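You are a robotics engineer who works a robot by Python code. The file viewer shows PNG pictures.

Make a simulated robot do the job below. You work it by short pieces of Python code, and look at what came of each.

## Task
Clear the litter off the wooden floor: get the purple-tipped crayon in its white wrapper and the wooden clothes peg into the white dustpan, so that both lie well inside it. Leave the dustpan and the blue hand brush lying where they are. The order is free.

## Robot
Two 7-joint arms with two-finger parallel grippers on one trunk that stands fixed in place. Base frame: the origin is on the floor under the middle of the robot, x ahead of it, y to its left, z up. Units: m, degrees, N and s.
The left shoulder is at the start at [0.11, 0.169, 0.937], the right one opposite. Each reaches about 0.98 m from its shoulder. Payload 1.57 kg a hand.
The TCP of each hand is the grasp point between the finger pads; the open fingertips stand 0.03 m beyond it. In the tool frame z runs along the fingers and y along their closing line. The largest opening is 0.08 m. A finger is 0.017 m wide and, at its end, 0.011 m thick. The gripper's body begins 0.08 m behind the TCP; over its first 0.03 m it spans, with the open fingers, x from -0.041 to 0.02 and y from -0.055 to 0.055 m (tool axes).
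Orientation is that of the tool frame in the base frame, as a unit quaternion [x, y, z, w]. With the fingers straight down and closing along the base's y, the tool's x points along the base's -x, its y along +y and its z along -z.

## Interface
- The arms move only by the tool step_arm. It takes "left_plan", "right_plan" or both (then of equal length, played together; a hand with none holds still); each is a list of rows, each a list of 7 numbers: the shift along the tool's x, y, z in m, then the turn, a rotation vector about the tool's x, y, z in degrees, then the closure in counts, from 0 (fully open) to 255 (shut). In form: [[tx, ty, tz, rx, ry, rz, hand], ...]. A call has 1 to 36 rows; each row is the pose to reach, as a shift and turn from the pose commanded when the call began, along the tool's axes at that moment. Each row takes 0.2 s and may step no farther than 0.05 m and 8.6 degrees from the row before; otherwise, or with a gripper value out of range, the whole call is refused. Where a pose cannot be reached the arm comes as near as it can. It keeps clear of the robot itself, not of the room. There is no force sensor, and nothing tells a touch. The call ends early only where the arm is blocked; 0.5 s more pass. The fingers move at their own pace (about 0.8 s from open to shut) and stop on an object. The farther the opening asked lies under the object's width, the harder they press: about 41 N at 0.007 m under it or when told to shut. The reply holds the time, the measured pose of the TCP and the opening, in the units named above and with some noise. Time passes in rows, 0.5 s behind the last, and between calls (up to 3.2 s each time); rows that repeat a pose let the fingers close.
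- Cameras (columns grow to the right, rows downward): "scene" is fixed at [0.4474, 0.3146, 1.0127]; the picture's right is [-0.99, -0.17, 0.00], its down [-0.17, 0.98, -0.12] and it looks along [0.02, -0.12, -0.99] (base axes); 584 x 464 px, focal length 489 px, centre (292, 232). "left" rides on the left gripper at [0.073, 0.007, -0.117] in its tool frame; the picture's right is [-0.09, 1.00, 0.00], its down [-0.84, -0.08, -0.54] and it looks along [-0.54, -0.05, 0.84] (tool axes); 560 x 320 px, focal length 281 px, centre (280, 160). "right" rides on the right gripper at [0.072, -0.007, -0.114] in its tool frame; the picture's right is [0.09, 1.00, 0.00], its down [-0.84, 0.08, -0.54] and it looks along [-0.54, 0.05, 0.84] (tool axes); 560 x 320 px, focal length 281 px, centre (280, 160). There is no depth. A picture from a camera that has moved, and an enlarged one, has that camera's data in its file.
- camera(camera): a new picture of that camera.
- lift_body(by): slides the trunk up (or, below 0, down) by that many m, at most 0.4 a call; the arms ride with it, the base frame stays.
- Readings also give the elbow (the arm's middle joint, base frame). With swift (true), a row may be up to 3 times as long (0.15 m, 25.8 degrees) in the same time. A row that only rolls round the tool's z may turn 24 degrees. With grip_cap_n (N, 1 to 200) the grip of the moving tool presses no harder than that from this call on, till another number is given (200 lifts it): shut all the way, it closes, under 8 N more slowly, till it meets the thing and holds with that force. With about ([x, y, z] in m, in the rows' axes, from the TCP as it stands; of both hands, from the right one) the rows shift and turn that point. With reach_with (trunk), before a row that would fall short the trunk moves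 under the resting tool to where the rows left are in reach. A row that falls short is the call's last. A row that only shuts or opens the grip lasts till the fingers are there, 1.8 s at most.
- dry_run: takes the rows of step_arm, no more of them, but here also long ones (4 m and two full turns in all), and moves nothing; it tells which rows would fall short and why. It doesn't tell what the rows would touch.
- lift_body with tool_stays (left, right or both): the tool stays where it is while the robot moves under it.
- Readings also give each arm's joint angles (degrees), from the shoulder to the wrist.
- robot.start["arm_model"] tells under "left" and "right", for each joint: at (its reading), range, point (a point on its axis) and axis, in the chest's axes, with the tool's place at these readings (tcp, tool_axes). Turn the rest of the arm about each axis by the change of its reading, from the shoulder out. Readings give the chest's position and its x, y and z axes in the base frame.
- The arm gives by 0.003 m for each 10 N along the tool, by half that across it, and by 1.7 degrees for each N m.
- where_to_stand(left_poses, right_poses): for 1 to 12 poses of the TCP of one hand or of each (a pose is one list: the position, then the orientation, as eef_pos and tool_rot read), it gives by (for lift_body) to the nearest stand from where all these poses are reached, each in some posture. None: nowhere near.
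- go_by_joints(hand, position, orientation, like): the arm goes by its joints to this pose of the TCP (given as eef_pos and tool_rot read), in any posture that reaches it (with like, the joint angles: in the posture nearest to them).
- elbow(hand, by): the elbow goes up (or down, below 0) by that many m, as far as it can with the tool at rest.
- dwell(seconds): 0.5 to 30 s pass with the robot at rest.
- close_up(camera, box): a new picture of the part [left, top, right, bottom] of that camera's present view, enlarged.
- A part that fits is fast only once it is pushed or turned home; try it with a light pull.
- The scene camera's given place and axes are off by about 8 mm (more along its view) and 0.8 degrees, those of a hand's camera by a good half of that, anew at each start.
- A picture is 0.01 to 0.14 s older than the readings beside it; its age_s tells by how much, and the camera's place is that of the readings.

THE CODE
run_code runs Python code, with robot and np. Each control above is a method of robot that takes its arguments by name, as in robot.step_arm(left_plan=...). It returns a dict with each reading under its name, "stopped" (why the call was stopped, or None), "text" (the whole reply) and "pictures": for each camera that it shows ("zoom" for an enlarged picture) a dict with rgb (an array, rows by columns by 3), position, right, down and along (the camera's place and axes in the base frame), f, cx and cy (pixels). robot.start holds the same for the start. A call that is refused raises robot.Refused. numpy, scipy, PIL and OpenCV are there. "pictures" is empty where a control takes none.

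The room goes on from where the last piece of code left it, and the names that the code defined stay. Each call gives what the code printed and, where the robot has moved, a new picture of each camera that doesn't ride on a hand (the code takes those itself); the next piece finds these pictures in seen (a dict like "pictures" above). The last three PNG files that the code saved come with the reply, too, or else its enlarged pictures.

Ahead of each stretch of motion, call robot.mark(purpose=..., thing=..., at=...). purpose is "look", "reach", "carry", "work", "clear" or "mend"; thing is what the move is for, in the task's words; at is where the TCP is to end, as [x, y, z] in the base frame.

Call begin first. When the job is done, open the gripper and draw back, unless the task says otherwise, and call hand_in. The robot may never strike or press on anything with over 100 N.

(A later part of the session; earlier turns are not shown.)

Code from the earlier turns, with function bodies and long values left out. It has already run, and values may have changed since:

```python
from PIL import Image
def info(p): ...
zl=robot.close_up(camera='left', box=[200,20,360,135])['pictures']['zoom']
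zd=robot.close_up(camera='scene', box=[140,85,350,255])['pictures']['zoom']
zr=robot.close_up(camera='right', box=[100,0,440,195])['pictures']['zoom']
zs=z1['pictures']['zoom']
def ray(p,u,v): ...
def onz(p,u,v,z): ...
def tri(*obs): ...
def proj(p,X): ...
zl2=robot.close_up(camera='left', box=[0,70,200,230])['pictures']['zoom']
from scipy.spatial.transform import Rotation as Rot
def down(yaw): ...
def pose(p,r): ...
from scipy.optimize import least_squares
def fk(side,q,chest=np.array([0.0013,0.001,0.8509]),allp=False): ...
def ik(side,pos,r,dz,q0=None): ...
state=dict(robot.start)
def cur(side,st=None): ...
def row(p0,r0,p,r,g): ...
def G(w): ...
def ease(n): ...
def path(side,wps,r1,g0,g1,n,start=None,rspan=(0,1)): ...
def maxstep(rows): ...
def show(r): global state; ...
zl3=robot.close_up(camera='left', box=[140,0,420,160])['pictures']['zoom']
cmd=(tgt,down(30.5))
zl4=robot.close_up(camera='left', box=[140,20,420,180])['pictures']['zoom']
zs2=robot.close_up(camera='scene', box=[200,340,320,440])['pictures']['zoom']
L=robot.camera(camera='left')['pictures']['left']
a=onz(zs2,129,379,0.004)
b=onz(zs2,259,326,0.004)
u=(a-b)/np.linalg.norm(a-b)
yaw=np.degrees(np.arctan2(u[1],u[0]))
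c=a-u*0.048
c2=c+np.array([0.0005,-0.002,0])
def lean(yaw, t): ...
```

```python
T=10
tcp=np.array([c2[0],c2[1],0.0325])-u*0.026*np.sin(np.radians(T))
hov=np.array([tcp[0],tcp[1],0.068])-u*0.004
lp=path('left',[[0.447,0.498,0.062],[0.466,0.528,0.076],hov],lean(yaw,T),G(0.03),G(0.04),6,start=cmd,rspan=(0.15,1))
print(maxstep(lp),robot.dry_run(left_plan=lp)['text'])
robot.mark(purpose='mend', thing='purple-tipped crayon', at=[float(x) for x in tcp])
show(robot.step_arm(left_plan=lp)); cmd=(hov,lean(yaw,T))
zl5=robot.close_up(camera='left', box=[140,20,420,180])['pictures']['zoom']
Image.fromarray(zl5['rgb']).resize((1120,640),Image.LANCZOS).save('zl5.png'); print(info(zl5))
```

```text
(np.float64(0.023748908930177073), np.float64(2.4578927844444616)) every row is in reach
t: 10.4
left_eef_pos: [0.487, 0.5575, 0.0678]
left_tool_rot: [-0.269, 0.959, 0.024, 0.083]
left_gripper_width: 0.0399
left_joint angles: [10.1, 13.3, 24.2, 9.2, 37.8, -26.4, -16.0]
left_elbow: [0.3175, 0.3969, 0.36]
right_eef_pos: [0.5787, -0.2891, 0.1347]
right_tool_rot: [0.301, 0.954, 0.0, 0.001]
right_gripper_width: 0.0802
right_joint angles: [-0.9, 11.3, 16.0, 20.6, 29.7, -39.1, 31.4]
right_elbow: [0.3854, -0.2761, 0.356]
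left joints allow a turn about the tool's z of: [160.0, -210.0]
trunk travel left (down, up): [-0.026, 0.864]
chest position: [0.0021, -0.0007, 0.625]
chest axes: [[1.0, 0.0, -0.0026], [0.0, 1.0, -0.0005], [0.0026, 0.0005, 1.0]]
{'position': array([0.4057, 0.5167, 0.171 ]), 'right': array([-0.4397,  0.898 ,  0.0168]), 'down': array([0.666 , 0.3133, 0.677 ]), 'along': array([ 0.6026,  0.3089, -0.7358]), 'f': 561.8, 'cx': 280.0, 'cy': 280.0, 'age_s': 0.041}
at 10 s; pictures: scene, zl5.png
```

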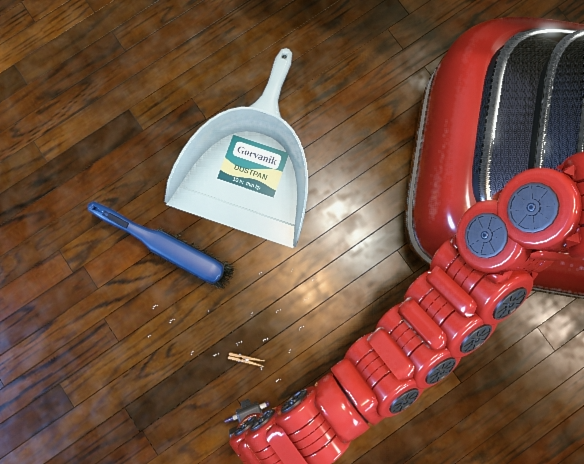

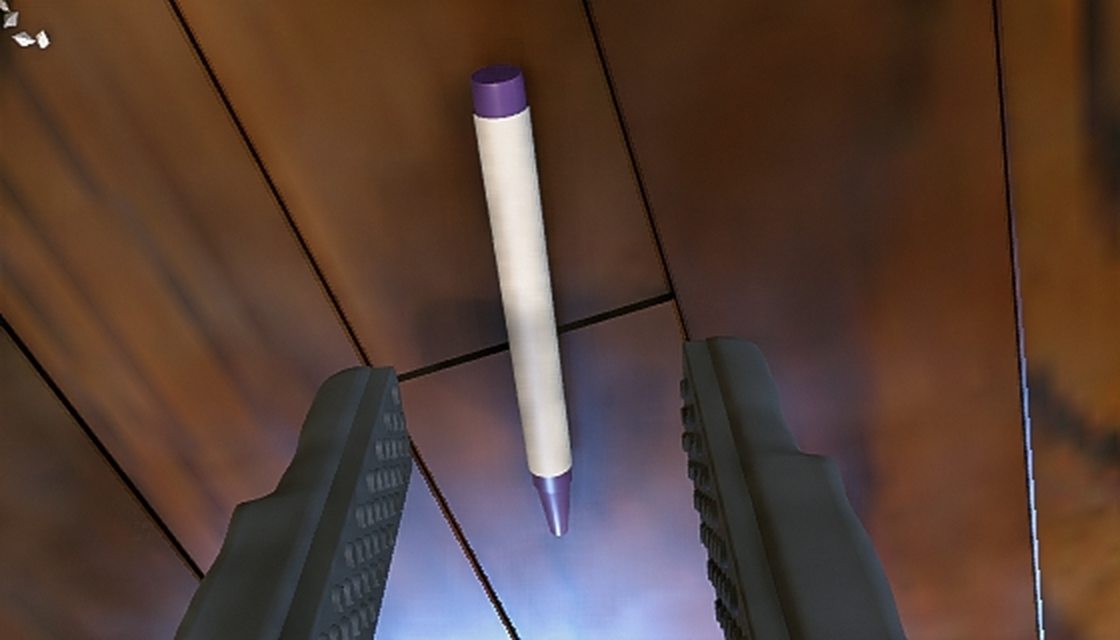

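```python
DU,DV=18,27  # fingertip corners appear this far up-left of their predicted place (2x zoomed px)
a=onz(zl5,(559+DU)/2,(535+DV)/2,0.004); b=onz(zl5,(497+DU)/2,(75+DV)/2,0.004)
u=(a-b)/np.linalg.norm(a-b); yaw2=np.degrees(np.arctan2(u[1],u[0])); n=np.array([-u[1],u[0],0])
c=b+(a-b)*0.47
print(a,b,c,yaw2,np.linalg.norm(a-b))
p0,r0=cur('left'); tip=p0+r0.apply([0,0,0.026])
print('along',(c-tip)@u,'lateral',(c-tip)@n)
```

```text
[0.5415 0.5902 0.004 ] [0.4632 0.5407 0.004 ] [0.5    0.5639 0.004 ] 32.31442178594997 0.09261682020086826
along 0.009954578148856572 lateral -0.001485496162512147
at 10 s; pictures: none, as the robot has not moved
```

```python
tgt=np.array([0.4870,0.5575,0.0])+u*0.007-n*0.0013; tgt[2]=0.0324
lp=path('left',[tgt],lean(32,T),G(0.04),G(0.034),4,start=cmd)
print(robot.dry_run(left_plan=lp)['text'])
robot.mark(purpose='reach', thing='purple-tipped crayon', at=[float(x) for x in tgt])
show(robot.step_arm(left_plan=lp)); cmd=(tgt,lean(32,T))
zl6=robot.close_up(camera='left', box=[140,20,420,180])['pictures']['zoom']
Image.fromarray(zl6['rgb']).resize((1120,640),Image.LANCZOS).save('zl6.png'); print(info(zl6))
```

```text
every row is in reach
t: 11.8
left_eef_pos: [0.493, 0.5594, 0.0324]
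left_tool_rot: [-0.275, 0.958, 0.022, 0.084]
left_gripper_width: 0.0339
left_joint angles: [12.6, 16.3, 20.4, 4.4, 30.5, -22.1, -21.9]
left_elbow: [0.3441, 0.3959, 0.3558]
right_eef_pos: [0.5786, -0.2891, 0.1346]
right_tool_rot: [0.301, 0.954, 0.0, 0.001]
right_gripper_width: 0.0802
right_joint angles: [-0.9, 11.3, 16.0, 20.6, 29.7, -39.1, 31.4]
right_elbow: [0.3854, -0.2761, 0.356]
left joints allow a turn about the tool's z of: [150.0, -200.0]
trunk travel left (down, up): [-0.026, 0.864]
chest position: [0.0022, -0.0007, 0.625]
chest axes: [[1.0, 0.0, -0.0026], [0.0, 1.0, -0.0005], [0.0026, 0.0005, 1.0]]
{'position': array([0.4106, 0.5159, 0.1333]), 'right': array([-0.4503,  0.8928,  0.0124]), 'down': array([0.6574, 0.3221, 0.6813]), 'along': array([ 0.6042,  0.3149, -0.7319]), 'f': 561.8, 'cx': 280.0, 'cy': 280.0, 'age_s': 0.036}
at 12 s; pictures: scene, zl6.png
```

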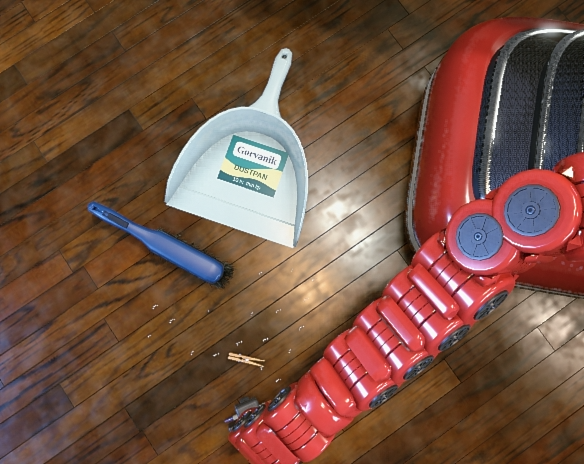

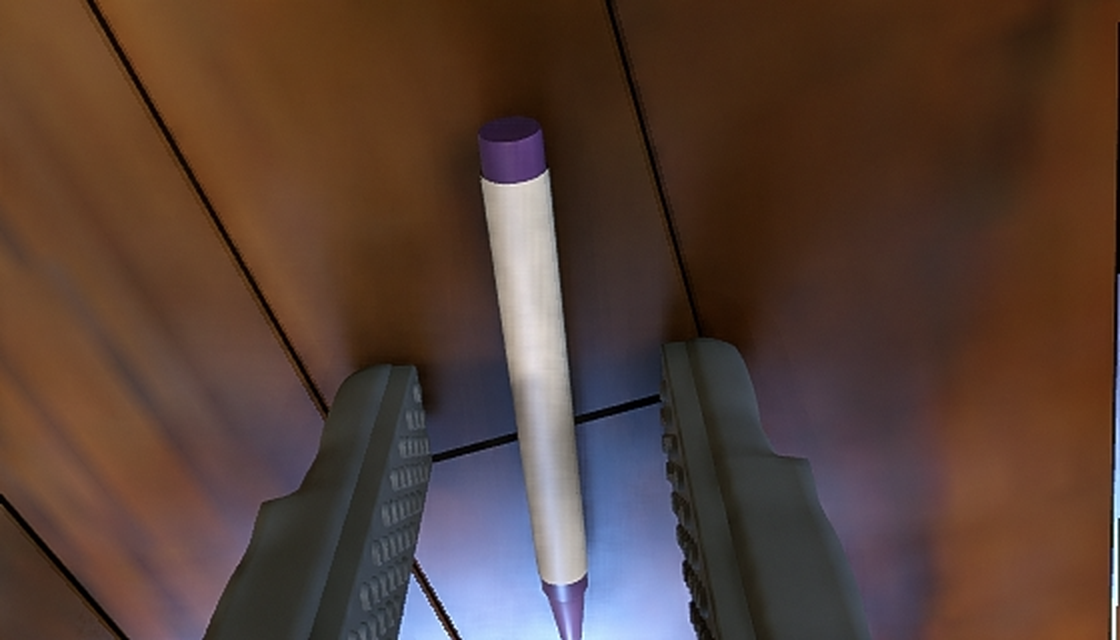

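```python
show(robot.step_arm(left_plan=[[0,0,0,0,0,0,255]],grip_cap_n=12))
zl7=robot.close_up(camera='left', box=[140,20,420,180])['pictures']['zoom']
Image.fromarray(zl7['rgb']).resize((1120,640),Image.LANCZOS).save('zl7.png'); print(info(zl7))
```

```text
t: 14.7
left_eef_pos: [0.4934, 0.5597, 0.0324]
left_tool_rot: [-0.274, 0.958, 0.024, 0.084]
left_gripper_width: 0.0069
left_joint angles: [12.5, 16.4, 20.4, 4.3, 30.3, -22.0, -22.0]
left_elbow: [0.3478, 0.3938, 0.36]
right_eef_pos: [0.5786, -0.289, 0.1346]
right_tool_rot: [0.301, 0.954, 0.0, 0.001]
right_gripper_width: 0.0802
right_joint angles: [-0.9, 11.3, 16.0, 20.6, 29.7, -39.1, 31.4]
right_elbow: [0.3854, -0.2761, 0.356]
left joints allow a turn about the tool's z of: [150.0, -200.0]
trunk travel left (down, up): [-0.026, 0.864]
chest position: [0.0022, -0.0007, 0.6251]
chest axes: [[1.0, 0.0, -0.0026], [0.0, 1.0, -0.0005], [0.0026, 0.0005, 1.0]]
{'position': array([0.411 , 0.5159, 0.1334]), 'right': array([-0.4495,  0.8931,  0.0151]), 'down': array([0.6585, 0.32  , 0.6813]), 'along': array([ 0.6036,  0.3162, -0.7319]), 'f': 561.8, 'cx': 280.0, 'cy': 280.0, 'age_s': 0.024}
at 15 s; pictures: scene, zl7.png
```

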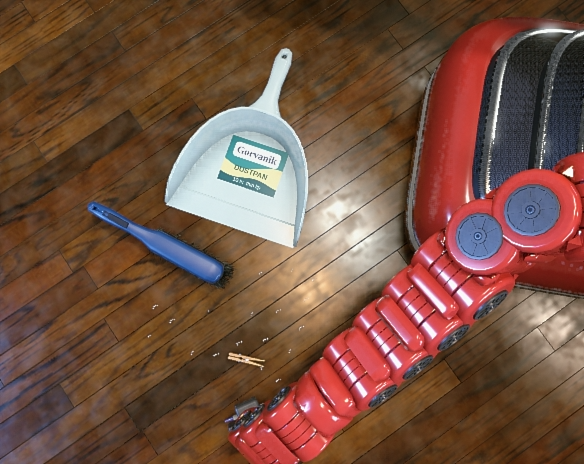

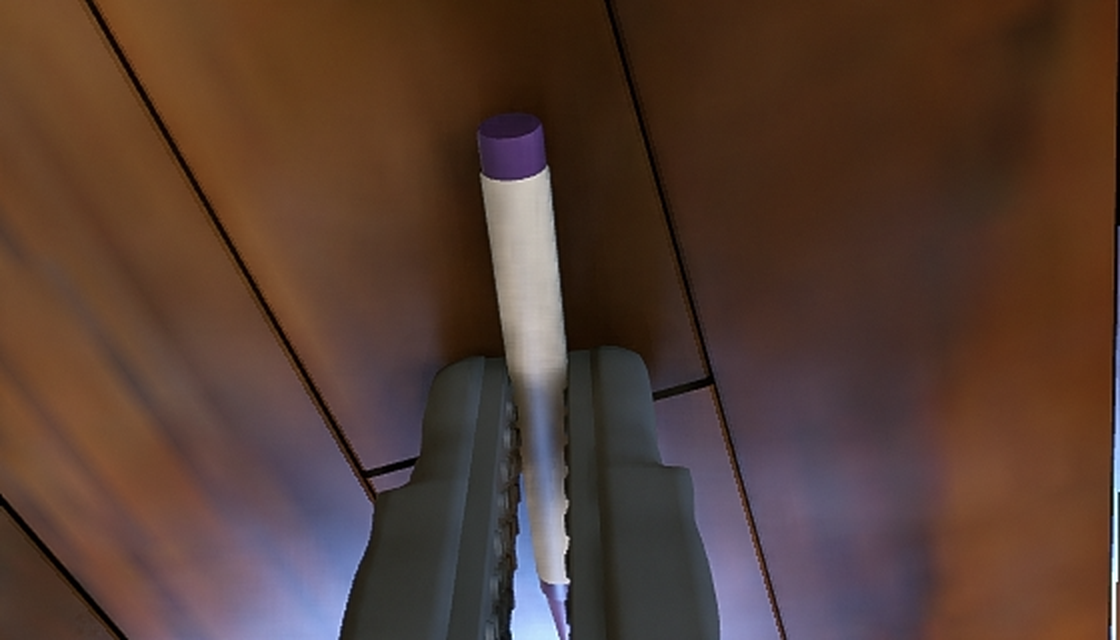

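```python
hov=np.array([0.569,0.070,0.085])
lp=path('left',[[0.493,0.553,0.075],[0.505,0.47,0.122],[0.53,0.30,0.128],[0.558,0.14,0.115],hov],lean(-9,T),255,255,17,start=cmd,rspan=(0.08,0.95))
print(maxstep(lp)); d=robot.dry_run(left_plan=lp)['text']; print(d)
if d.startswith('every'):
    robot.mark(purpose='carry', thing='purple-tipped crayon', at=[0.569,0.068,0.036])
    show(robot.step_arm(left_plan=lp)); cmd=(hov,lean(-9,T))
    L=robot.camera(camera='left')['pictures']['left']; Image.fromarray(L['rgb']).resize((1120,640),Image.LANCZOS).save('l.png'); print(info(L))
```

```text
(np.float64(0.04242878334967798), np.float64(3.56021117464237))
every row is in reach
t: 18.7
left_eef_pos: [0.5702, 0.0697, 0.0854]
left_tool_rot: [0.076, 0.993, -0.006, 0.087]
left_gripper_width: 0.0069
left_joint angles: [-34.5, 6.1, 22.5, 21.7, 40.1, -32.3, 22.6]
left_elbow: [0.3585, 0.1759, 0.3219]
right_eef_pos: [0.5799, -0.2888, 0.1355]
right_tool_rot: [0.301, 0.954, 0.001, 0.001]
right_gripper_width: 0.0802
right_joint angles: [-1.0, 11.3, 16.0, 20.5, 29.6, -39.0, 31.3]
right_elbow: [0.3854, -0.2761, 0.356]
left joints allow a turn about the tool's z of: [190.0, -170.0]
trunk travel left (down, up): [-0.026, 0.864]
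chest position: [0.0015, -0.0005, 0.6272]
chest axes: [[1.0, 0.0, -0.0026], [0.0, 1.0, 0.0004], [0.0026, -0.0004, 1.0]]
{'position': array([0.4793, 0.0897, 0.188 ]), 'right': array([0.2417, 0.9701, 0.0182]), 'down': array([ 0.7086, -0.1893,  0.6797]), 'along': array([ 0.6629, -0.1515, -0.7333]), 'f': 280.9, 'cx': 280.0, 'cy': 160.0, 'age_s': 0.025}
at 19 s; pictures: scene, l.png
```

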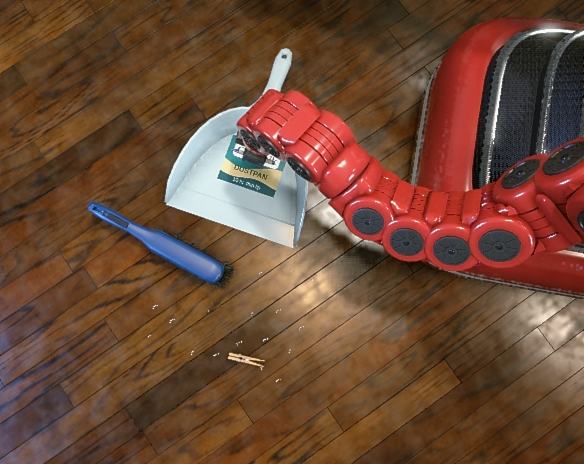

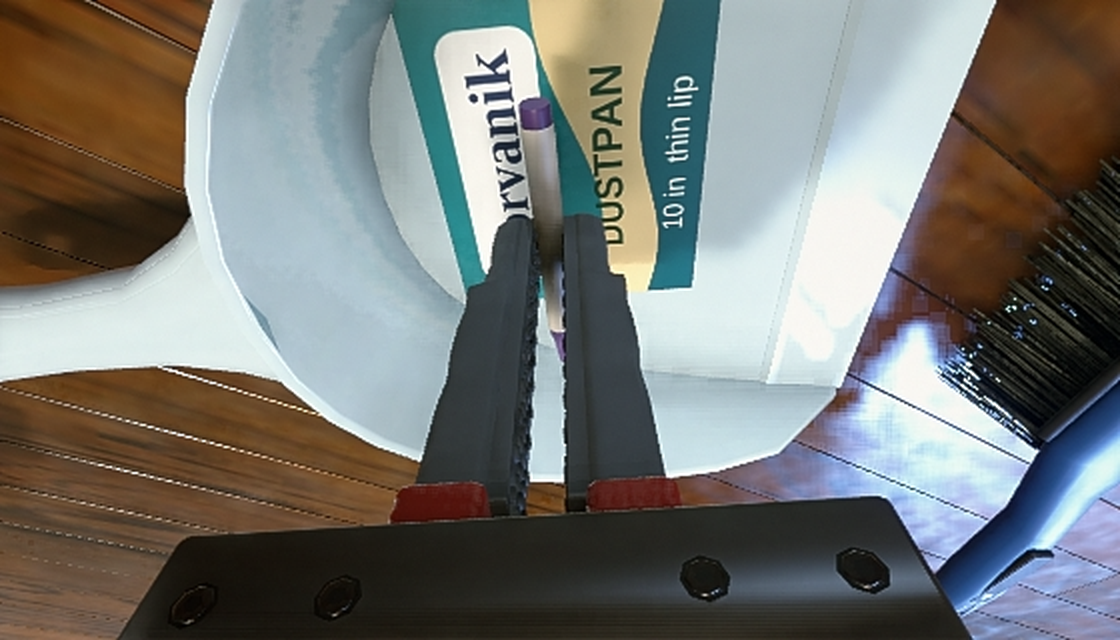

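```python
Lc=L
o=(Lc,(692+9)/2,(287+13.5)/2)
print(tri(o,(zl2,411/2,433/2)), tri(o,(zd,216,255)), tri(o,(zr,344,213)), tri(o,(zl2,411/2,433/2),(zd,216,255),(zr,344,213)))
o2=(Lc,(838+9)/2,(388+13.5)/2)
print('lipL',tri(o2,(zd,78,326)))
for nm,(uu,vv) in {'lab2':(692,287),'back':(372,140),'crease':(768,383),'crease2':(848,10),'lipL':(838,388),'lip2':(995,3),'side':(645,368),'backside':(465,303)}.items():
    print(nm,onz(Lc,(uu+9)/2,(vv+13.5)/2,0.003))
# label width check: parallel edges at assumed height
for z in (0.0,0.003,0.006,0.01): print(z,onz(Lc,(692+9)/2,(287+13.5)/2,z),onz(zd,216,255,z))
```

```text
(array([0.6425, 0.1144, 0.0044]), [0.0055, 0.0055]) (array([0.6398, 0.1119, 0.0155]), [0.0005, 0.0005]) (array([0.6465, 0.1141, 0.0083]), [0.0008, 0.0008]) (array([0.6433, 0.1133, 0.0059]), [0.0038, 0.0074, 0.0041, 0.0044])
lipL (array([0.7354, 0.1814, 0.0076]), [0.0005, 0.0005])
lab2 [0.6512 0.1139 0.003 ]
back [0.5532 0.0101 0.003 ]
crease [0.7282 0.1473 0.003 ]
crease2 [0.5505 0.1685 0.003 ]
lipL [0.7423 0.1834 0.003 ]
lip2 [0.5595 0.2119 0.003 ]
side [0.6996 0.0869 0.003 ]
backside [0.6346 0.015  0.003 ]
0.0 [0.654  0.1143 0.    ] [0.6431 0.1082 0.    ]
0.003 [0.6512 0.1139 0.003 ] [0.6425 0.1089 0.003 ]
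0.006 [0.6484 0.1135 0.006 ] [0.6419 0.1095 0.006 ]
0.01 [0.6447 0.113  0.01  ] [0.6411 0.1103 0.01  ]
at 19 s; pictures: none, as the robot has not moved
```

```python
S,Lf,Rt_='s','l','r'
obs={
 'lab1':[(S,zd,260,136),(Rt_,zr,252,193),(Lf,zl2,211/2,422/2)],
 'lab2':[(S,zd,216,255),(Rt_,zr,344,213),(Lf,zl2,411/2,433/2),(Lf,Lc,692/2,287/2)],
 'lab3':[(S,zd,371,307),(Rt_,zr,385,96),(Lf,zl2,335/2,211/2)],
 'lab4':[(S,zd,410,184),(Rt_,zr,281,69),(Lf,zl2,112/2,199/2)],
 'lipR':[(S,zd,425,444),(Rt_,zr,506,37),(Lf,zl2,495/2,62/2)],
 'lipL':[(S,zd,78,326),(Lf,Lc,838/2,388/2)],
 'crR':[(S,zd,427,383),(Rt_,zr,455,39),(Lf,zl2,392/2,93/2)],
 'crL':[(S,zd,117,277),(Lf,Lc,768/2,383/2),(Rt_,zr,362,276)],
 'p':[(S,zd,330,281),(Rt_,zr,365,131),(Lf,Lc,685/2,82/2),(Lf,zl2,340/2,280/2)],
 'cr_tip':[(S,zs,250,352),(Lf,zl,329.5,176),(Lf,zl3,551.5/2,534/2)],
 'cr_end':[(S,zs,482,263),(Lf,zl,235,39),(Lf,zl3,502.5/2,120/2)],
 'spring':[(S,zs,197,186),(Lf,zl,241,235),(Lf,zl3,278/2,556/2)],
 'f1':[(S,zs,441,131),(Lf,zl,163,91),(Lf,zl3,251/2,129/2),(Lf,zl4,117/2,144/2)],
 'f2':[(S,zs,306,75),(Lf,zl,158,186),(Lf,zl3,132/2,346/2)],
 'f3':[(S,zs,145,396),(Lf,zl,371,226),(S,zs2,188,274),(Lf,zl5,400/2,378/2)][:3],
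}
known={'cr_tip':0.004,'cr_end':0.004,'f1':0.0005,'f2':0.0005,'f3':0.0}
names=list(obs); X0=np.array([tri(*[o[1:] for o in obs[k]])[0] for k in names])
def camerr(p,e):
    Rm=np.array([p['right'],p['down'],p['along']]).T
    R2=Rm@Rot.from_rotvec(e[3:]).as_matrix()
    return dict(position=p['position']+Rm@e[:3],right=R2[:,0],down=R2[:,1],along=R2[:,2],f=p['f'],cx=p['cx'],cy=p['cy'])
ci={S:0,Lf:1,Rt_:2}
sig=np.array([[.005,.005,.008,.008,.008,.008],[.003,.003,.004,.005,.005,.005],[.003,.003,.004,.005,.005,.005]])
def res(x):
    E=x[:18].reshape(3,6); X=x[18:].reshape(-1,3); r=list((E/sig).ravel())
    for k,Xk in zip(names,X):
        for c_,p,uu,vv in obs[k]:
            q=camerr(p,E[ci[c_]]); dist=np.linalg.norm(Xk-q['position'])
            r+=list((proj(q,Xk)-[uu,vv])/p['f']*dist/0.0012)
        if k in known: r.append((Xk[2]-known[k])/0.0007)
    return np.array(r)
s=least_squares(res,np.r_[np.zeros(18),X0.ravel()],loss='soft_l1')
E=s.x[:18].reshape(3,6); print(E, np.sqrt((s.fun**2).mean()))
for k,Xk in zip(names,s.x[18:].reshape(-1,3)): print(k,Xk)
```

```text
[[-0.0008  0.0001  0.012  -0.0013 -0.0068 -0.0041]
 [ 0.003   0.0024 -0.0029 -0.011  -0.0011 -0.0023]
 [-0.0028 -0.0007 -0.0094  0.0019 -0.0005 -0.0054]] 0.5682883770199223
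lab1 [0.6318 0.0159 0.005 ]
lab2 [0.6477 0.1133 0.0042]
lab3 [0.5252 0.1324 0.0025]
lab4 [0.5113 0.0351 0.0025]
lipR [ 0.4675  0.2278 -0.0036]
lipL [0.742  0.1842 0.0011]
crR [0.4736 0.1828 0.0024]
crL [0.7179 0.1443 0.0097]
p [0.5588 0.1189 0.0039]
cr_tip [0.488  0.5208 0.004 ]
cr_end [0.4086 0.4741 0.004 ]
spring [0.5182 0.464  0.0089]
f1 [0.4319 0.4295 0.0005]
f2 [0.486  0.4179 0.0005]
f3 [ 0.5236  0.544  -0.0001]
at 19 s; pictures: none, as the robot has not moved
```

```python
tgt=np.array([0.571,0.064,0.0372])
lp=path('left',[tgt],lean(-9,T),255,255,4,start=cmd)
d=robot.dry_run(left_plan=lp)['text']; print(d)
if d.startswith('every'):
    robot.mark(purpose='carry', thing='purple-tipped crayon', at=[float(x) for x in tgt])
    show(robot.step_arm(left_plan=lp)); cmd=(tgt,lean(-9,T))
    L=robot.camera(camera='left')['pictures']['left']; Image.fromarray(L['rgb']).resize((1120,640),Image.LANCZOS).save('l.png'); print(info(L))
```

```text
every row is in reach
t: 20.9
left_eef_pos: [0.5726, 0.0628, 0.0376]
left_tool_rot: [0.076, 0.993, -0.006, 0.087]
left_gripper_width: 0.0069
left_joint angles: [-39.6, 6.4, 20.9, 18.1, 35.8, -28.8, 19.2]
left_elbow: [0.3556, 0.1587, 0.3058]
right_eef_pos: [0.5799, -0.2888, 0.1354]
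right_tool_rot: [0.301, 0.954, 0.001, 0.001]
right_gripper_width: 0.0802
right_joint angles: [-1.0, 11.3, 16.0, 20.5, 29.6, -39.0, 31.3]
right_elbow: [0.3854, -0.2761, 0.356]
left joints allow a turn about the tool's z of: [0.0, -170.0]
trunk travel left (down, up): [-0.026, 0.864]
chest position: [0.0015, -0.0006, 0.6272]
chest axes: [[1.0, 0.0, -0.0027], [0.0, 1.0, 0.0005], [0.0027, -0.0005, 1.0]]
{'position': array([0.4829, 0.0833, 0.1397]), 'right': array([0.2412, 0.9703, 0.0173]), 'down': array([ 0.7076, -0.188 ,  0.6811]), 'along': array([ 0.6642, -0.152 , -0.732 ]), 'f': 280.9, 'cx': 280.0, 'cy': 160.0, 'age_s': 0.05}
at 21 s; pictures: scene, l.png
```

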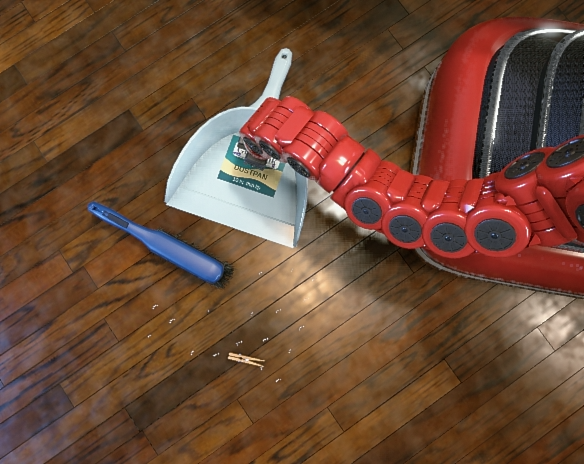

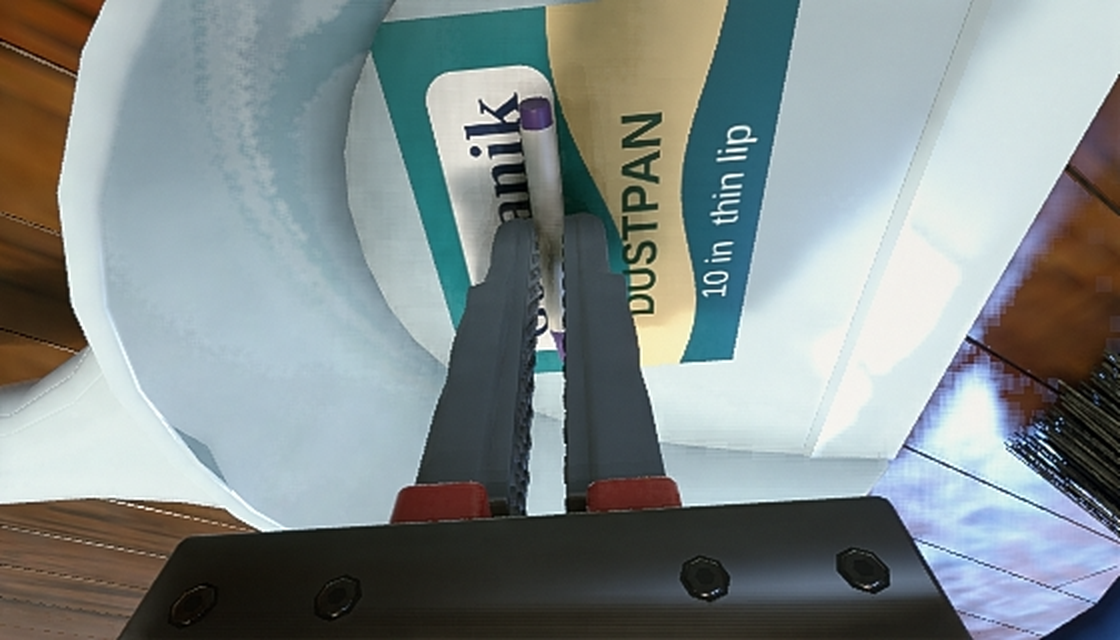

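```python
Ld=L
A=camerr(Lc,E[1]); B=camerr(Ld,E[1])
g1=cv1=None
import cv2
def up(p): return cv2.cvtColor(cv2.resize(p['rgb'],None,fx=2,fy=2,interpolation=cv2.INTER_CUBIC),cv2.COLOR_RGB2GRAY)
sift=cv2.SIFT_create(); k1,d1=sift.detectAndCompute(up(Lc),None); k2,d2=sift.detectAndCompute(up(Ld),None)
out=[]
for m,m2 in cv2.BFMatcher().knnMatch(d1,d2,k=2):
    if m.distance<0.7*m2.distance:
        a=np.array(k1[m.queryIdx].pt)+.5; b=np.array(k2[m.trainIdx].pt)+.5
        if np.linalg.norm(a-b)>10:
            X,e=tri((A,*(a/2)),(B,*(b/2)))
            if e[0]<0.002: out.append(np.r_[X,e[0],b])
out=np.array(out); print(out[np.argsort(out[:,1])])
```

```text
0.5467    0.0495    0.0046    0.0001  475.6603  151.8041]
 [   0.5467    0.0495    0.0046    0.0001  475.6603  151.8041]
 [   0.5601    0.05      0.0031    0.0001  493.6389  191.4931]
 [   0.5641    0.0503    0.0041    0.0001  498.9511  204.9981]
 [   0.5406    0.051     0.006     0.      471.7837  131.2719]
 [   0.5572    0.0513    0.0042    0.0002  494.8966  183.523 ]
 [   0.5472    0.0521    0.005     0.0001  485.2898  151.7547]
 [   0.5377    0.0554    0.0032    0.      485.4996  111.6973]
 [   0.5342    0.0554    0.0052    0.0001  480.5531  101.7204]
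 [   0.5342    0.0554    0.0052    0.0001  480.5531  101.7204]
 [   0.5354    0.056     0.0065    0.0001  483.6438  107.915 ]
 [   0.5388    0.0581    0.0079    0.0003  497.0414  121.0766]
 [   0.5392    0.0591    0.0057    0.      500.8245  117.9964]
 [   0.5347    0.063     0.0053    0.0003  511.4483   96.2588]
 [   0.5146    0.0702    0.0873    0.0019  498.1881  194.3058]
 [   0.5111    0.0756    0.0947    0.0018  498.1881  194.3058]
 [   0.6228    0.0801    0.0003    0.0002  632.6483  320.2376]
 [   0.6611    0.0803   -0.0624    0.0014  633.3755  284.629 ]
 [   0.5819    0.0817    0.005     0.0001  617.9076  233.9895]
 [   0.5829    0.0826    0.0047    0.      621.3023  235.55  ]
 [   0.6043    0.0832    0.003     0.0001  633.3755  284.629 ]
 [   0.5846    0.0837    0.0039    0.      625.5999  237.7709]
 [   0.5961    0.0841    0.0042    0.      632.6616  267.2181]
 [   0.5884    0.0841    0.0037    0.      628.8712  246.9937]
 [   0.5912    0.0844    0.0042    0.0001  631.3187  255.0199]
 [   0.6031    0.0847    0.0026    0.0002  636.6141  280.5352]
 [   0.5816    0.0847    0.0035    0.0001  626.9278  228.4633]
 [   0.5773    0.0847    0.0051    0.      625.2787  219.3063]
 [   0.5773    0.0847    0.0051    0.      625.2787  219.3063]
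 [   0.5761    0.0851    0.0044    0.0001  625.426   214.4949]
 [   0.5748    0.0856    0.0034    0.0001  626.1313  208.4782]
 [   0.5794    0.0859    0.0044    0.      630.0319  223.0018]
 [   0.5794    0.0859    0.0044    0.      630.0319  223.0018]
 [   0.5965    0.0869    0.0032    0.0001  641.6846  264.457 ]
 [   0.6173    0.087     0.0032    0.0001  650.7247  311.171 ]
 [   0.5732    0.087     0.0038    0.0001  630.147   203.4968]
 [   0.5732    0.087     0.0038    0.0001  630.147   203.4968]
 [   0.5532    0.0872    0.0066    0.      620.5608  144.203 ]
 [   0.6025    0.0872    0.0037    0.0002  645.8377  279.2558]
 [   0.5792    0.0876    0.0026    0.0002  634.5129  218.3464]
 [   0.5621    0.0876    0.0047    0.0001  626.6394  170.7364]
 [   0.5621    0.0876    0.0047    0.0001  626.6394  170.7364]
 [   0.572     0.0882    0.004     0.0001  633.9946  199.5692]
 [   0.572     0.0882    0.004     0.0001  633.9946  199.5692]
 [   0.572     0.0882    0.004     0.0001  633.9946  199.5692]
 [   0.5542    0.0892    0.0048    0.      627.913   142.8614]
 [   0.5543    0.0893    0.0045    0.0001  627.913   142.8614]
 [   0.5543    0.0893    0.0045    0.0001  627.913   142.8614]
 [   0.5897    0.0894    0.0064    0.0002  647.1136  252.4484]
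 [   0.5929    0.0896    0.0044    0.0001  648.7355  256.397 ]
 [   0.5477    0.0898    0.0051    0.0001  625.8492  119.9265]
 [   0.5755    0.0905    0.0033    0.      643.3356  206.5879]
 [   0.5966    0.0908    0.0037    0.0001  653.7354  263.3625]
 [   0.5625    0.0913    0.0051    0.0001  640.7997  169.1314]
 [   0.5621    0.0916    0.0068    0.0001  642.2833  170.8791]
 [   0.5879    0.0917    0.0038    0.      653.475   240.8226]
 [   0.5738    0.092     0.0043    0.0001  648.0977  202.505 ]
 [   0.5738    0.092     0.0043    0.0001  648.0977  202.505 ]
 [   0.5825    0.0925    0.0041    0.      653.7261  226.4829]
 [   0.5653    0.0927    0.0047    0.      646.9688  176.6178]
 [   0.5899    0.0928    0.0041    0.      657.8237  246.1177]
 [   0.5604    0.0932    0.005     0.      646.6406  160.9216]
 [   0.5632    0.0933    0.0042    0.0001  647.4232  168.8174]
 [   0.576     0.0936    0.004     0.      654.8358  206.954 ]
 [   0.6431    0.0939    0.005     0.0001  678.7646  361.1465]
 [   0.5643    0.0944    0.005     0.      652.7427  172.7145]
 [   0.5643    0.0944    0.005     0.      652.7427  172.7145]
 [   0.5615    0.0949    0.0051    0.      653.3888  163.2216]
 [   0.5674    0.095     0.0038    0.      655.7596  179.812 ]
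 [   0.5674    0.095     0.0038    0.      655.7596  179.812 ]
 [   0.5573    0.0952    0.0057    0.0002  653.27    149.4347]
 [   0.5573    0.0952    0.0057    0.0002  653.27    149.4347]
 [   0.5576    0.0954    0.005     0.0001  653.27    149.4347]
 [   0.5576    0.0954    0.005     0.0001  653.27    149.4347]
 [   0.6444    0.0954    0.0008    0.0003  682.3136  353.7827]
 [   0.646     0.0957    0.0027    0.0001  683.8499  360.4433]
 [   0.5598    0.0962    0.0044    0.0001  656.6282  155.4822]
 [   0.5598    0.0962    0.0044    0.0001  656.6282  155.4822]
 [   0.5672    0.0965    0.0052    0.0001  661.4842  180.4818]
 [   0.5615    0.0966    0.004     0.0001  658.6553  159.8958]
 [   0.556     0.0967    0.0047    0.0001  656.9114  142.5325]
 [   0.5493    0.0972    0.0055    0.      656.1453  119.1234]
 [   0.5606    0.0977    0.003     0.0002  661.645   154.4339]
 [   0.642     0.1014    0.0083    0.0011  704.1901  360.6024]
 [   0.6135    0.1058    0.0034    0.0001  705.294   293.0378]
 [   0.6065    0.1062    0.0039    0.0002  705.2353  278.1612]
 [   0.6062    0.1075    0.003     0.0004  708.0499  275.1096]
 [   0.594     0.1091    0.0041    0.0001  712.4672  245.675 ]
 [   0.6018    0.1097    0.002     0.0002  714.0001  260.9605]
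 [   0.5833    0.1103    0.0031    0.0001  713.7772  214.006 ]
 [   0.5833    0.1103    0.0031    0.0001  713.7772  214.006 ]
 [   0.5953    0.1103    0.0029    0.0002  715.8519  246.0749]
 [   0.5933    0.1104    0.0037    0.0001  716.2181  242.3578]
 [   0.5878    0.1104    0.0024    0.      714.6606  225.1001]
 [   0.6123    0.1106    0.0031    0.      719.8177  286.8918]
 [   0.6159    0.1106    0.0027    0.0001  720.5062  293.8351]
 [   0.6377    0.1106    0.0123    0.0003  730.3652  357.6874]
 [   0.5768    0.1107    0.004     0.0001  714.5729  196.4816]
 [   0.5823    0.1111    0.003     0.0001  716.5009  210.3344]
 [   0.5971    0.1113    0.0026    0.0001  719.2273  249.315 ]
 [   0.5982    0.1117    0.0029    0.      720.913   252.2501]
 [   0.6147    0.1117    0.003     0.0001  723.4448  291.3869]
 [   0.6133    0.1123    0.0028    0.      725.0264  287.5069]
 [   0.6479    0.1125    0.0035    0.0001  730.3652  357.6874]
 [   0.6479    0.1125    0.0035    0.0001  730.3652  357.6874]
 [   0.5802    0.1127    0.0033    0.      721.9974  203.7253]
 [   0.5887    0.1127    0.002     0.0001  722.1002  225.1593]
 [   0.5658    0.1128    0.0034    0.0001  719.7803  159.8233]
 [   0.5658    0.1128    0.0034    0.0001  719.7803  159.8233]
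 [   0.5635    0.1129    0.0035    0.0001  719.8713  151.8544]
 [   0.6116    0.1129    0.0026    0.      726.7632  282.7988]
 [   0.5857    0.1131    0.0022    0.0002  722.888   217.3181]
 [   0.5851    0.1152    0.0037    0.      731.9238  216.602 ]
 [   0.5867    0.1167    0.0029    0.0002  735.954   218.6411]
 [   0.5867    0.1167    0.0029    0.0002  735.954   218.6411]
 [   0.578     0.1174    0.0037    0.0001  738.3149  194.4704]
 [   0.5611    0.1184    0.0009    0.0004  737.4827  135.3413]
 [   0.5649    0.1196    0.0028    0.0001  744.6644  149.6899]
 [   0.5613    0.1214    0.0033    0.      752.0338  136.5562]
 [   0.5625    0.1221    0.0032    0.0001  754.3492  140.2941]
 [   0.5625    0.1221    0.0032    0.0001  754.3492  140.2941]
 [   0.7312    0.2379    0.0328    0.0001 1076.7874  494.7487]
 [   0.7771    0.2391    0.0103    0.0007 1012.8527  497.8199]
 [   0.7899    0.2463    0.0043    0.0003 1012.8527  497.8199]
 [   0.9151    0.2953    0.0043    0.0005 1038.2952  583.2328]
 [   0.9358    0.3011   -0.0043    0.0005 1028.0032  581.6694]
 [   0.9505    0.3091   -0.0742    0.0004  978.9282  495.0492]]
at 21 s; pictures: none, as the robot has not moved
```

```python
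p0,r0=cmd
upp=p0+np.array([-0.004,0.004,0.045])
lp=[[0,0,0,0,0,0,G(0.026)]]+path('left',[upp],r0,G(0.026),G(0.026),3,start=cmd)
robot.mark(purpose='clear', thing='purple-tipped crayon', at=[float(x) for x in upp])
show(robot.step_arm(left_plan=lp)); cmd=(upp,r0)
L=robot.camera(camera='left')['pictures']['left']; Image.fromarray(L['rgb']).save('l0.png')
T=6
hov=np.array([0.511,0.463,0.080])
lp=path('left',[[0.560,0.13,0.115],[0.535,0.30,0.125],[0.515,0.43,0.108],hov],lean(-2,T),G(0.026),G(0.04),13,start=cmd)
print(maxstep(lp)); d=robot.dry_run(left_plan=lp+[row(*cmd,[0.514,0.463,0.031],lean(-2,T),G(0.04))])['text']; print(d)
if d.startswith('every'):
    robot.mark(purpose='reach', thing='wooden clothes peg', at=[0.514,0.463,0.032])
    show(robot.step_arm(left_plan=lp)); cmd=(hov,lean(-2,T))
    zp=robot.close_up(camera='left', box=[140,20,420,180])['pictures']['zoom']
    Image.fromarray(zp['rgb']).resize((1120,640),Image.LANCZOS).save('zp.png'); print(info(zp))
```

```text
t: 22.7
left_eef_pos: [0.5686, 0.0685, 0.0839]
left_tool_rot: [0.076, 0.993, -0.006, 0.088]
left_gripper_width: 0.0258
left_joint angles: [-35.6, 6.0, 23.1, 21.5, 41.1, -32.0, 23.2]
left_elbow: [0.3609, 0.1777, 0.3296]
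right_eef_pos: [0.5799, -0.2888, 0.1355]
right_tool_rot: [0.301, 0.954, 0.001, 0.001]
right_gripper_width: 0.0802
right_joint angles: [-0.9, 11.3, 16.0, 20.6, 29.7, -39.0, 31.4]
right_elbow: [0.3854, -0.2761, 0.356]
left joints allow a turn about the tool's z of: [190.0, -170.0]
trunk travel left (down, up): [-0.026, 0.864]
chest position: [0.0012, 0.0001, 0.6262]
chest axes: [[1.0, 0.0, -0.0026], [0.0, 1.0, 0.0004], [0.0026, -0.0004, 1.0]]
(np.float64(0.04196369942016036), np.float64(0.7958638218109191))
every row is in reach
t: 26.2
left_eef_pos: [0.5136, 0.4638, 0.0794]
left_tool_rot: [0.017, 0.998, -0.002, 0.053]
left_gripper_width: 0.04
left_joint angles: [-0.1, 9.9, 27.9, 13.1, 49.5, -30.1, -32.2]
left_elbow: [0.3145, 0.3694, 0.3568]
right_eef_pos: [0.5798, -0.2887, 0.1357]
right_tool_rot: [0.301, 0.954, 0.0, 0.001]
right_gripper_width: 0.0802
right_joint angles: [-1.1, 11.4, 16.1, 20.6, 30.0, -39.1, 31.5]
right_elbow: [0.3854, -0.2761, 0.356]
left joints allow a turn about the tool's z of: [140.0, -210.0]
trunk travel left (down, up): [-0.026, 0.864]
chest position: [0.0022, -0.0, 0.626]
chest axes: [[1.0, 0.0, -0.0026], [0.0, 1.0, -0.0004], [0.0026, 0.0004, 1.0]]
{'position': array([0.4277, 0.4748, 0.1884]), 'right': array([0.1264, 0.9919, 0.0055]), 'down': array([ 0.7727, -0.102 ,  0.6265]), 'along': array([ 0.622 , -0.0749, -0.7794]), 'f': 561.8, 'cx': 280.0, 'cy': 280.0, 'age_s': 0.047}
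at 26 s; pictures: scene, l0.png, zp.png
```

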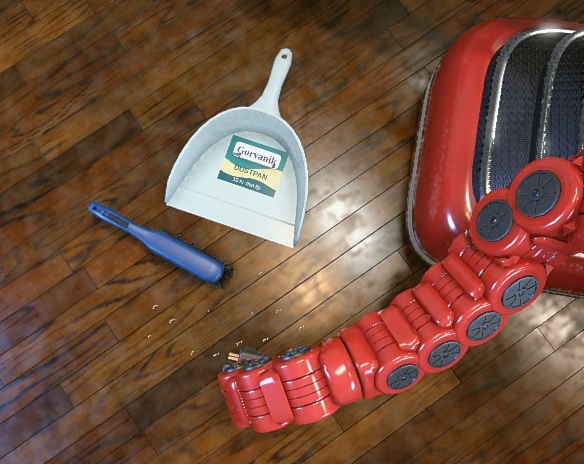

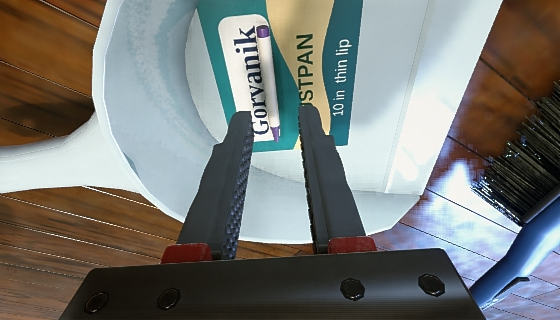

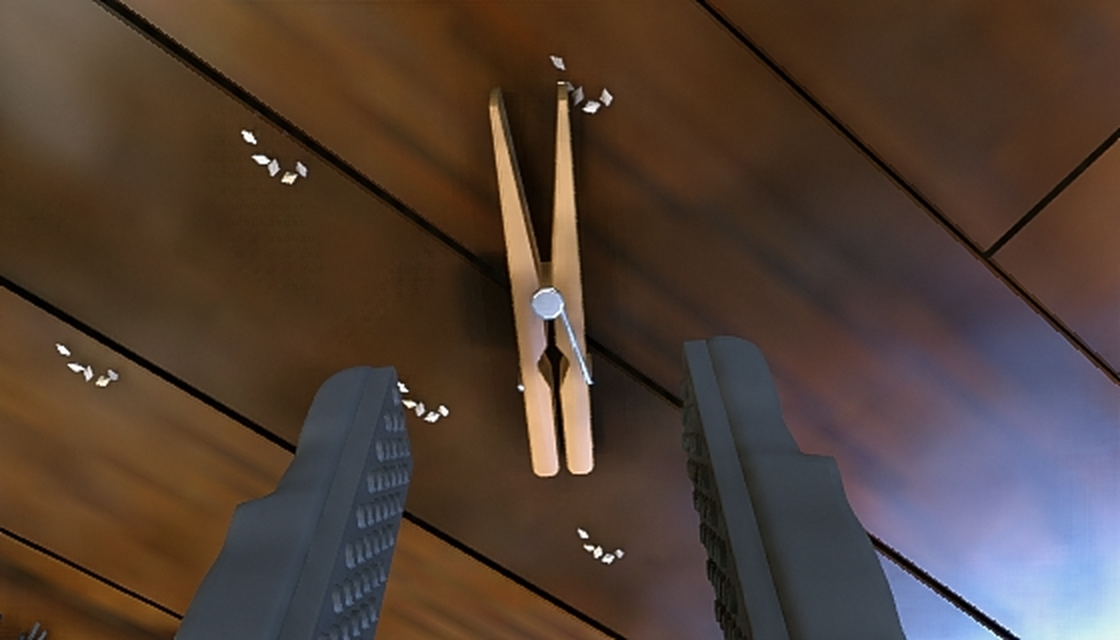

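```python
Z=camerr(zp,E[1])
p0,r0=cur('left')
print('finger check',proj(Z,p0+r0.apply([0.0085,-0.02,0.03]))*2,proj(Z,p0+r0.apply([0.0085,0.02,0.03]))*2,'seen (394,367) (685,341)')
for cam,du,dv in ((Z,0,0),(zp,DU,DV)):
    sp=onz(cam,(547+du)/2,(303+dv)/2,0.009); no=onz(cam,(562+du)/2,(474+dv)/2,0.009); ha=onz(cam,(529+du)/2,(103+dv)/2,0.009)
    u=(no-ha)/np.linalg.norm(no-ha); n=np.array([-u[1],u[0],0]); tip=p0+r0.apply([0,0,0.026])
    print(sp,no,ha,np.degrees(np.arctan2(u[1],u[0])),np.linalg.norm(no-ha),'along',(sp-tip)@u,'lat',(sp-tip)@n)
```

```text
finger check [394.7056 375.6546] [669.7334 352.5728] seen (394,367) (685,341)
[0.5187 0.4646 0.009 ] [0.5557 0.4626 0.009 ] [0.4841 0.4664 0.009 ] -2.9618010093691205 0.07166995929010861 along 0.002255119152128922 lat 0.0010706646260023353
[0.5195 0.465  0.009 ] [0.5566 0.4633 0.009 ] [0.4849 0.4665 0.009 ] -2.496631493189929 0.07181670011353894 along 0.0030787939556309847 lat 0.001481033956807493
at 26 s; pictures: none, as the robot has not moved
```

```python
tgt=np.array([0.5148,0.4638,0.0325])
lp=path('left',[tgt],lean(-2.7,T),G(0.04),G(0.036),4,start=cmd)
d=robot.dry_run(left_plan=lp)['text']; print(d)
if d.startswith('every'):
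    robot.mark(purpose='reach', thing='wooden clothes peg', at=[float(x) for x in tgt])
    show(robot.step_arm(left_plan=lp)); cmd=(tgt,lean(-2.7,T))
    zp2=robot.close_up(camera='left', box=[140,20,420,180])['pictures']['zoom']
    Image.fromarray(zp2['rgb']).resize((1120,640),Image.LANCZOS).save('zp2.png'); print(info(zp2))
```

```text
every row is in reach
t: 27.5
left_eef_pos: [0.5157, 0.4637, 0.0322]
left_tool_rot: [0.021, 0.998, 0.0, 0.054]
left_gripper_width: 0.0363
left_joint angles: [-1.4, 11.4, 24.7, 9.2, 43.1, -26.6, -39.3]
left_elbow: [0.3365, 0.356, 0.3373]
right_eef_pos: [0.5799, -0.2887, 0.1357]
right_tool_rot: [0.301, 0.954, 0.0, 0.001]
right_gripper_width: 0.0802
right_joint angles: [-1.1, 11.4, 16.1, 20.6, 30.0, -39.1, 31.5]
right_elbow: [0.3854, -0.2761, 0.356]
left joints allow a turn about the tool's z of: [130.0, -230.0]
trunk travel left (down, up): [-0.026, 0.864]
chest position: [0.0022, -0.0, 0.626]
chest axes: [[1.0, 0.0, -0.0026], [0.0, 1.0, -0.0003], [0.0026, 0.0003, 1.0]]
{'position': array([0.4306, 0.4747, 0.1416]), 'right': array([0.1349, 0.9908, 0.0095]), 'down': array([ 0.7692, -0.1108,  0.6293]), 'along': array([ 0.6247, -0.0775, -0.777 ]), 'f': 561.8, 'cx': 280.0, 'cy': 280.0, 'age_s': 0.042}
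at 27 s; pictures: scene, zp2.png
```

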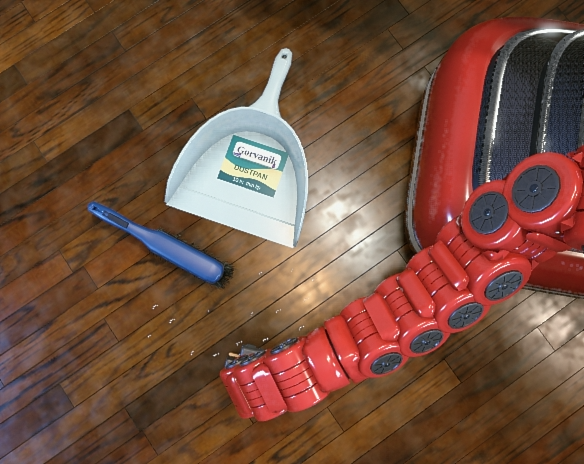

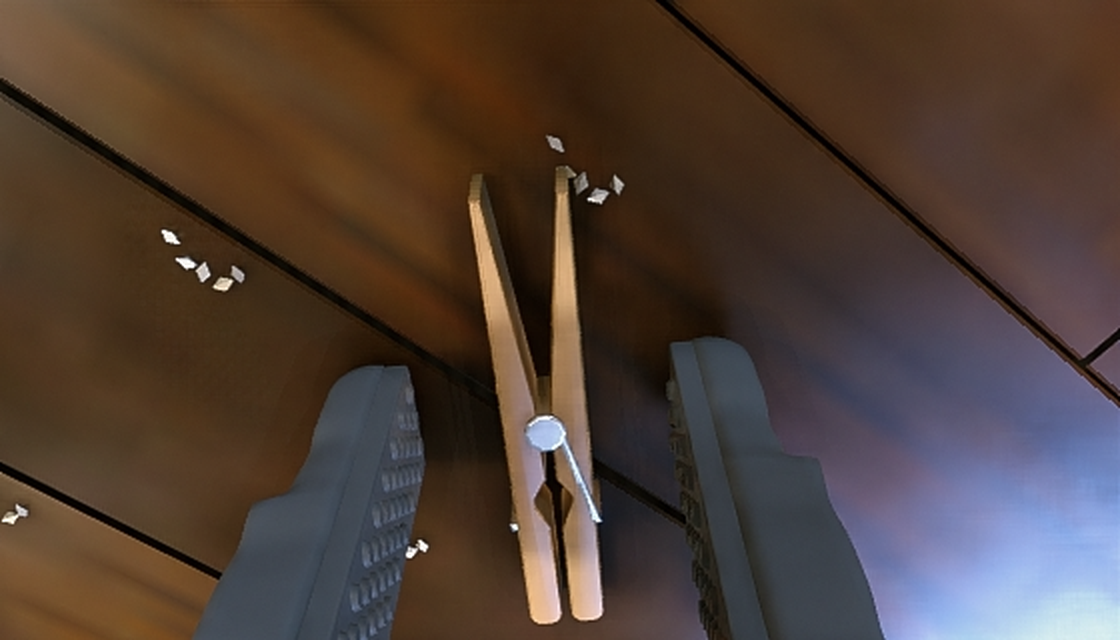

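```python
show(robot.step_arm(left_plan=[[0,0,0,0,0,0,255]],grip_cap_n=12))
w=state['left_gripper_width']
zp3=robot.close_up(camera='left', box=[140,20,420,180])['pictures']['zoom']; Image.fromarray(zp3['rgb']).save('zp3.png')
if 0.008<w<0.016:
    hov=np.array([0.575,0.106,0.075])
    lp=path('left',[[0.516,0.458,0.072],[0.523,0.40,0.115],[0.54,0.28,0.122],[0.565,0.155,0.105],hov],lean(-9,T),255,255,13,start=cmd,rspan=(0.1,0.95))
    print(maxstep(lp)); d=robot.dry_run(left_plan=lp)['text']; print(d)
    if d.startswith('every'):
        robot.mark(purpose='carry', thing='wooden clothes peg', at=[0.576,0.102,0.037])
        show(robot.step_arm(left_plan=lp)); cmd=(hov,lean(-9,T))
        L=robot.camera(camera='left')['pictures']['left']; Image.fromarray(L['rgb']).resize((1120,640),Image.LANCZOS).save('l.png'); print(info(L))
```

```text
t: 29.4
left_eef_pos: [0.5161, 0.4629, 0.0325]
left_tool_rot: [0.022, 0.998, -0.002, 0.05]
left_gripper_width: 0.0116
left_joint angles: [-1.4, 11.7, 24.6, 8.9, 42.5, -26.6, -39.9]
left_elbow: [0.3374, 0.3558, 0.3378]
right_eef_pos: [0.5799, -0.2887, 0.1357]
right_tool_rot: [0.301, 0.954, 0.0, 0.001]
right_gripper_width: 0.0802
right_joint angles: [-1.1, 11.4, 16.1, 20.6, 30.0, -39.1, 31.5]
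right_elbow: [0.3854, -0.2761, 0.356]
left joints allow a turn about the tool's z of: [130.0, -230.0]
trunk travel left (down, up): [-0.026, 0.864]
chest position: [0.0022, -0.0, 0.626]
chest axes: [[1.0, 0.0, -0.0026], [0.0, 1.0, -0.0003], [0.0026, 0.0003, 1.0]]
(np.float64(0.04258527642201673), np.float64(0.7317626295434805))
every row is in reach
t: 32.6
left_eef_pos: [0.5785, 0.1064, 0.0752]
left_tool_rot: [0.076, 0.996, -0.003, 0.05]
left_gripper_width: 0.0115
left_joint angles: [-34.1, 7.5, 23.7, 19.0, 42.5, -32.3, 14.4]
left_elbow: [0.3734, 0.1856, 0.3317]
right_eef_pos: [0.5799, -0.2888, 0.1355]
right_tool_rot: [0.301, 0.954, 0.001, 0.001]
right_gripper_width: 0.0802
right_joint angles: [-1.0, 11.4, 16.1, 20.6, 30.0, -39.1, 31.5]
right_elbow: [0.3855, -0.2756, 0.355]
left joints allow a turn about the tool's z of: [180.0, -180.0]
trunk travel left (down, up): [-0.026, 0.864]
chest position: [0.0013, -0.0006, 0.625]
chest axes: [[1.0, 0.0, -0.0027], [0.0, 1.0, 0.0004], [0.0027, -0.0004, 1.0]]
{'position': array([0.4961, 0.1265, 0.185 ]), 'right': array([0.2413, 0.9704, 0.0112]), 'down': array([ 0.7574, -0.1956,  0.623 ]), 'along': array([ 0.6067, -0.1418, -0.7822]), 'f': 280.9, 'cx': 280.0, 'cy': 160.0, 'age_s': 0.038}
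at 33 s; pictures: scene, zp3.png, l.png
```

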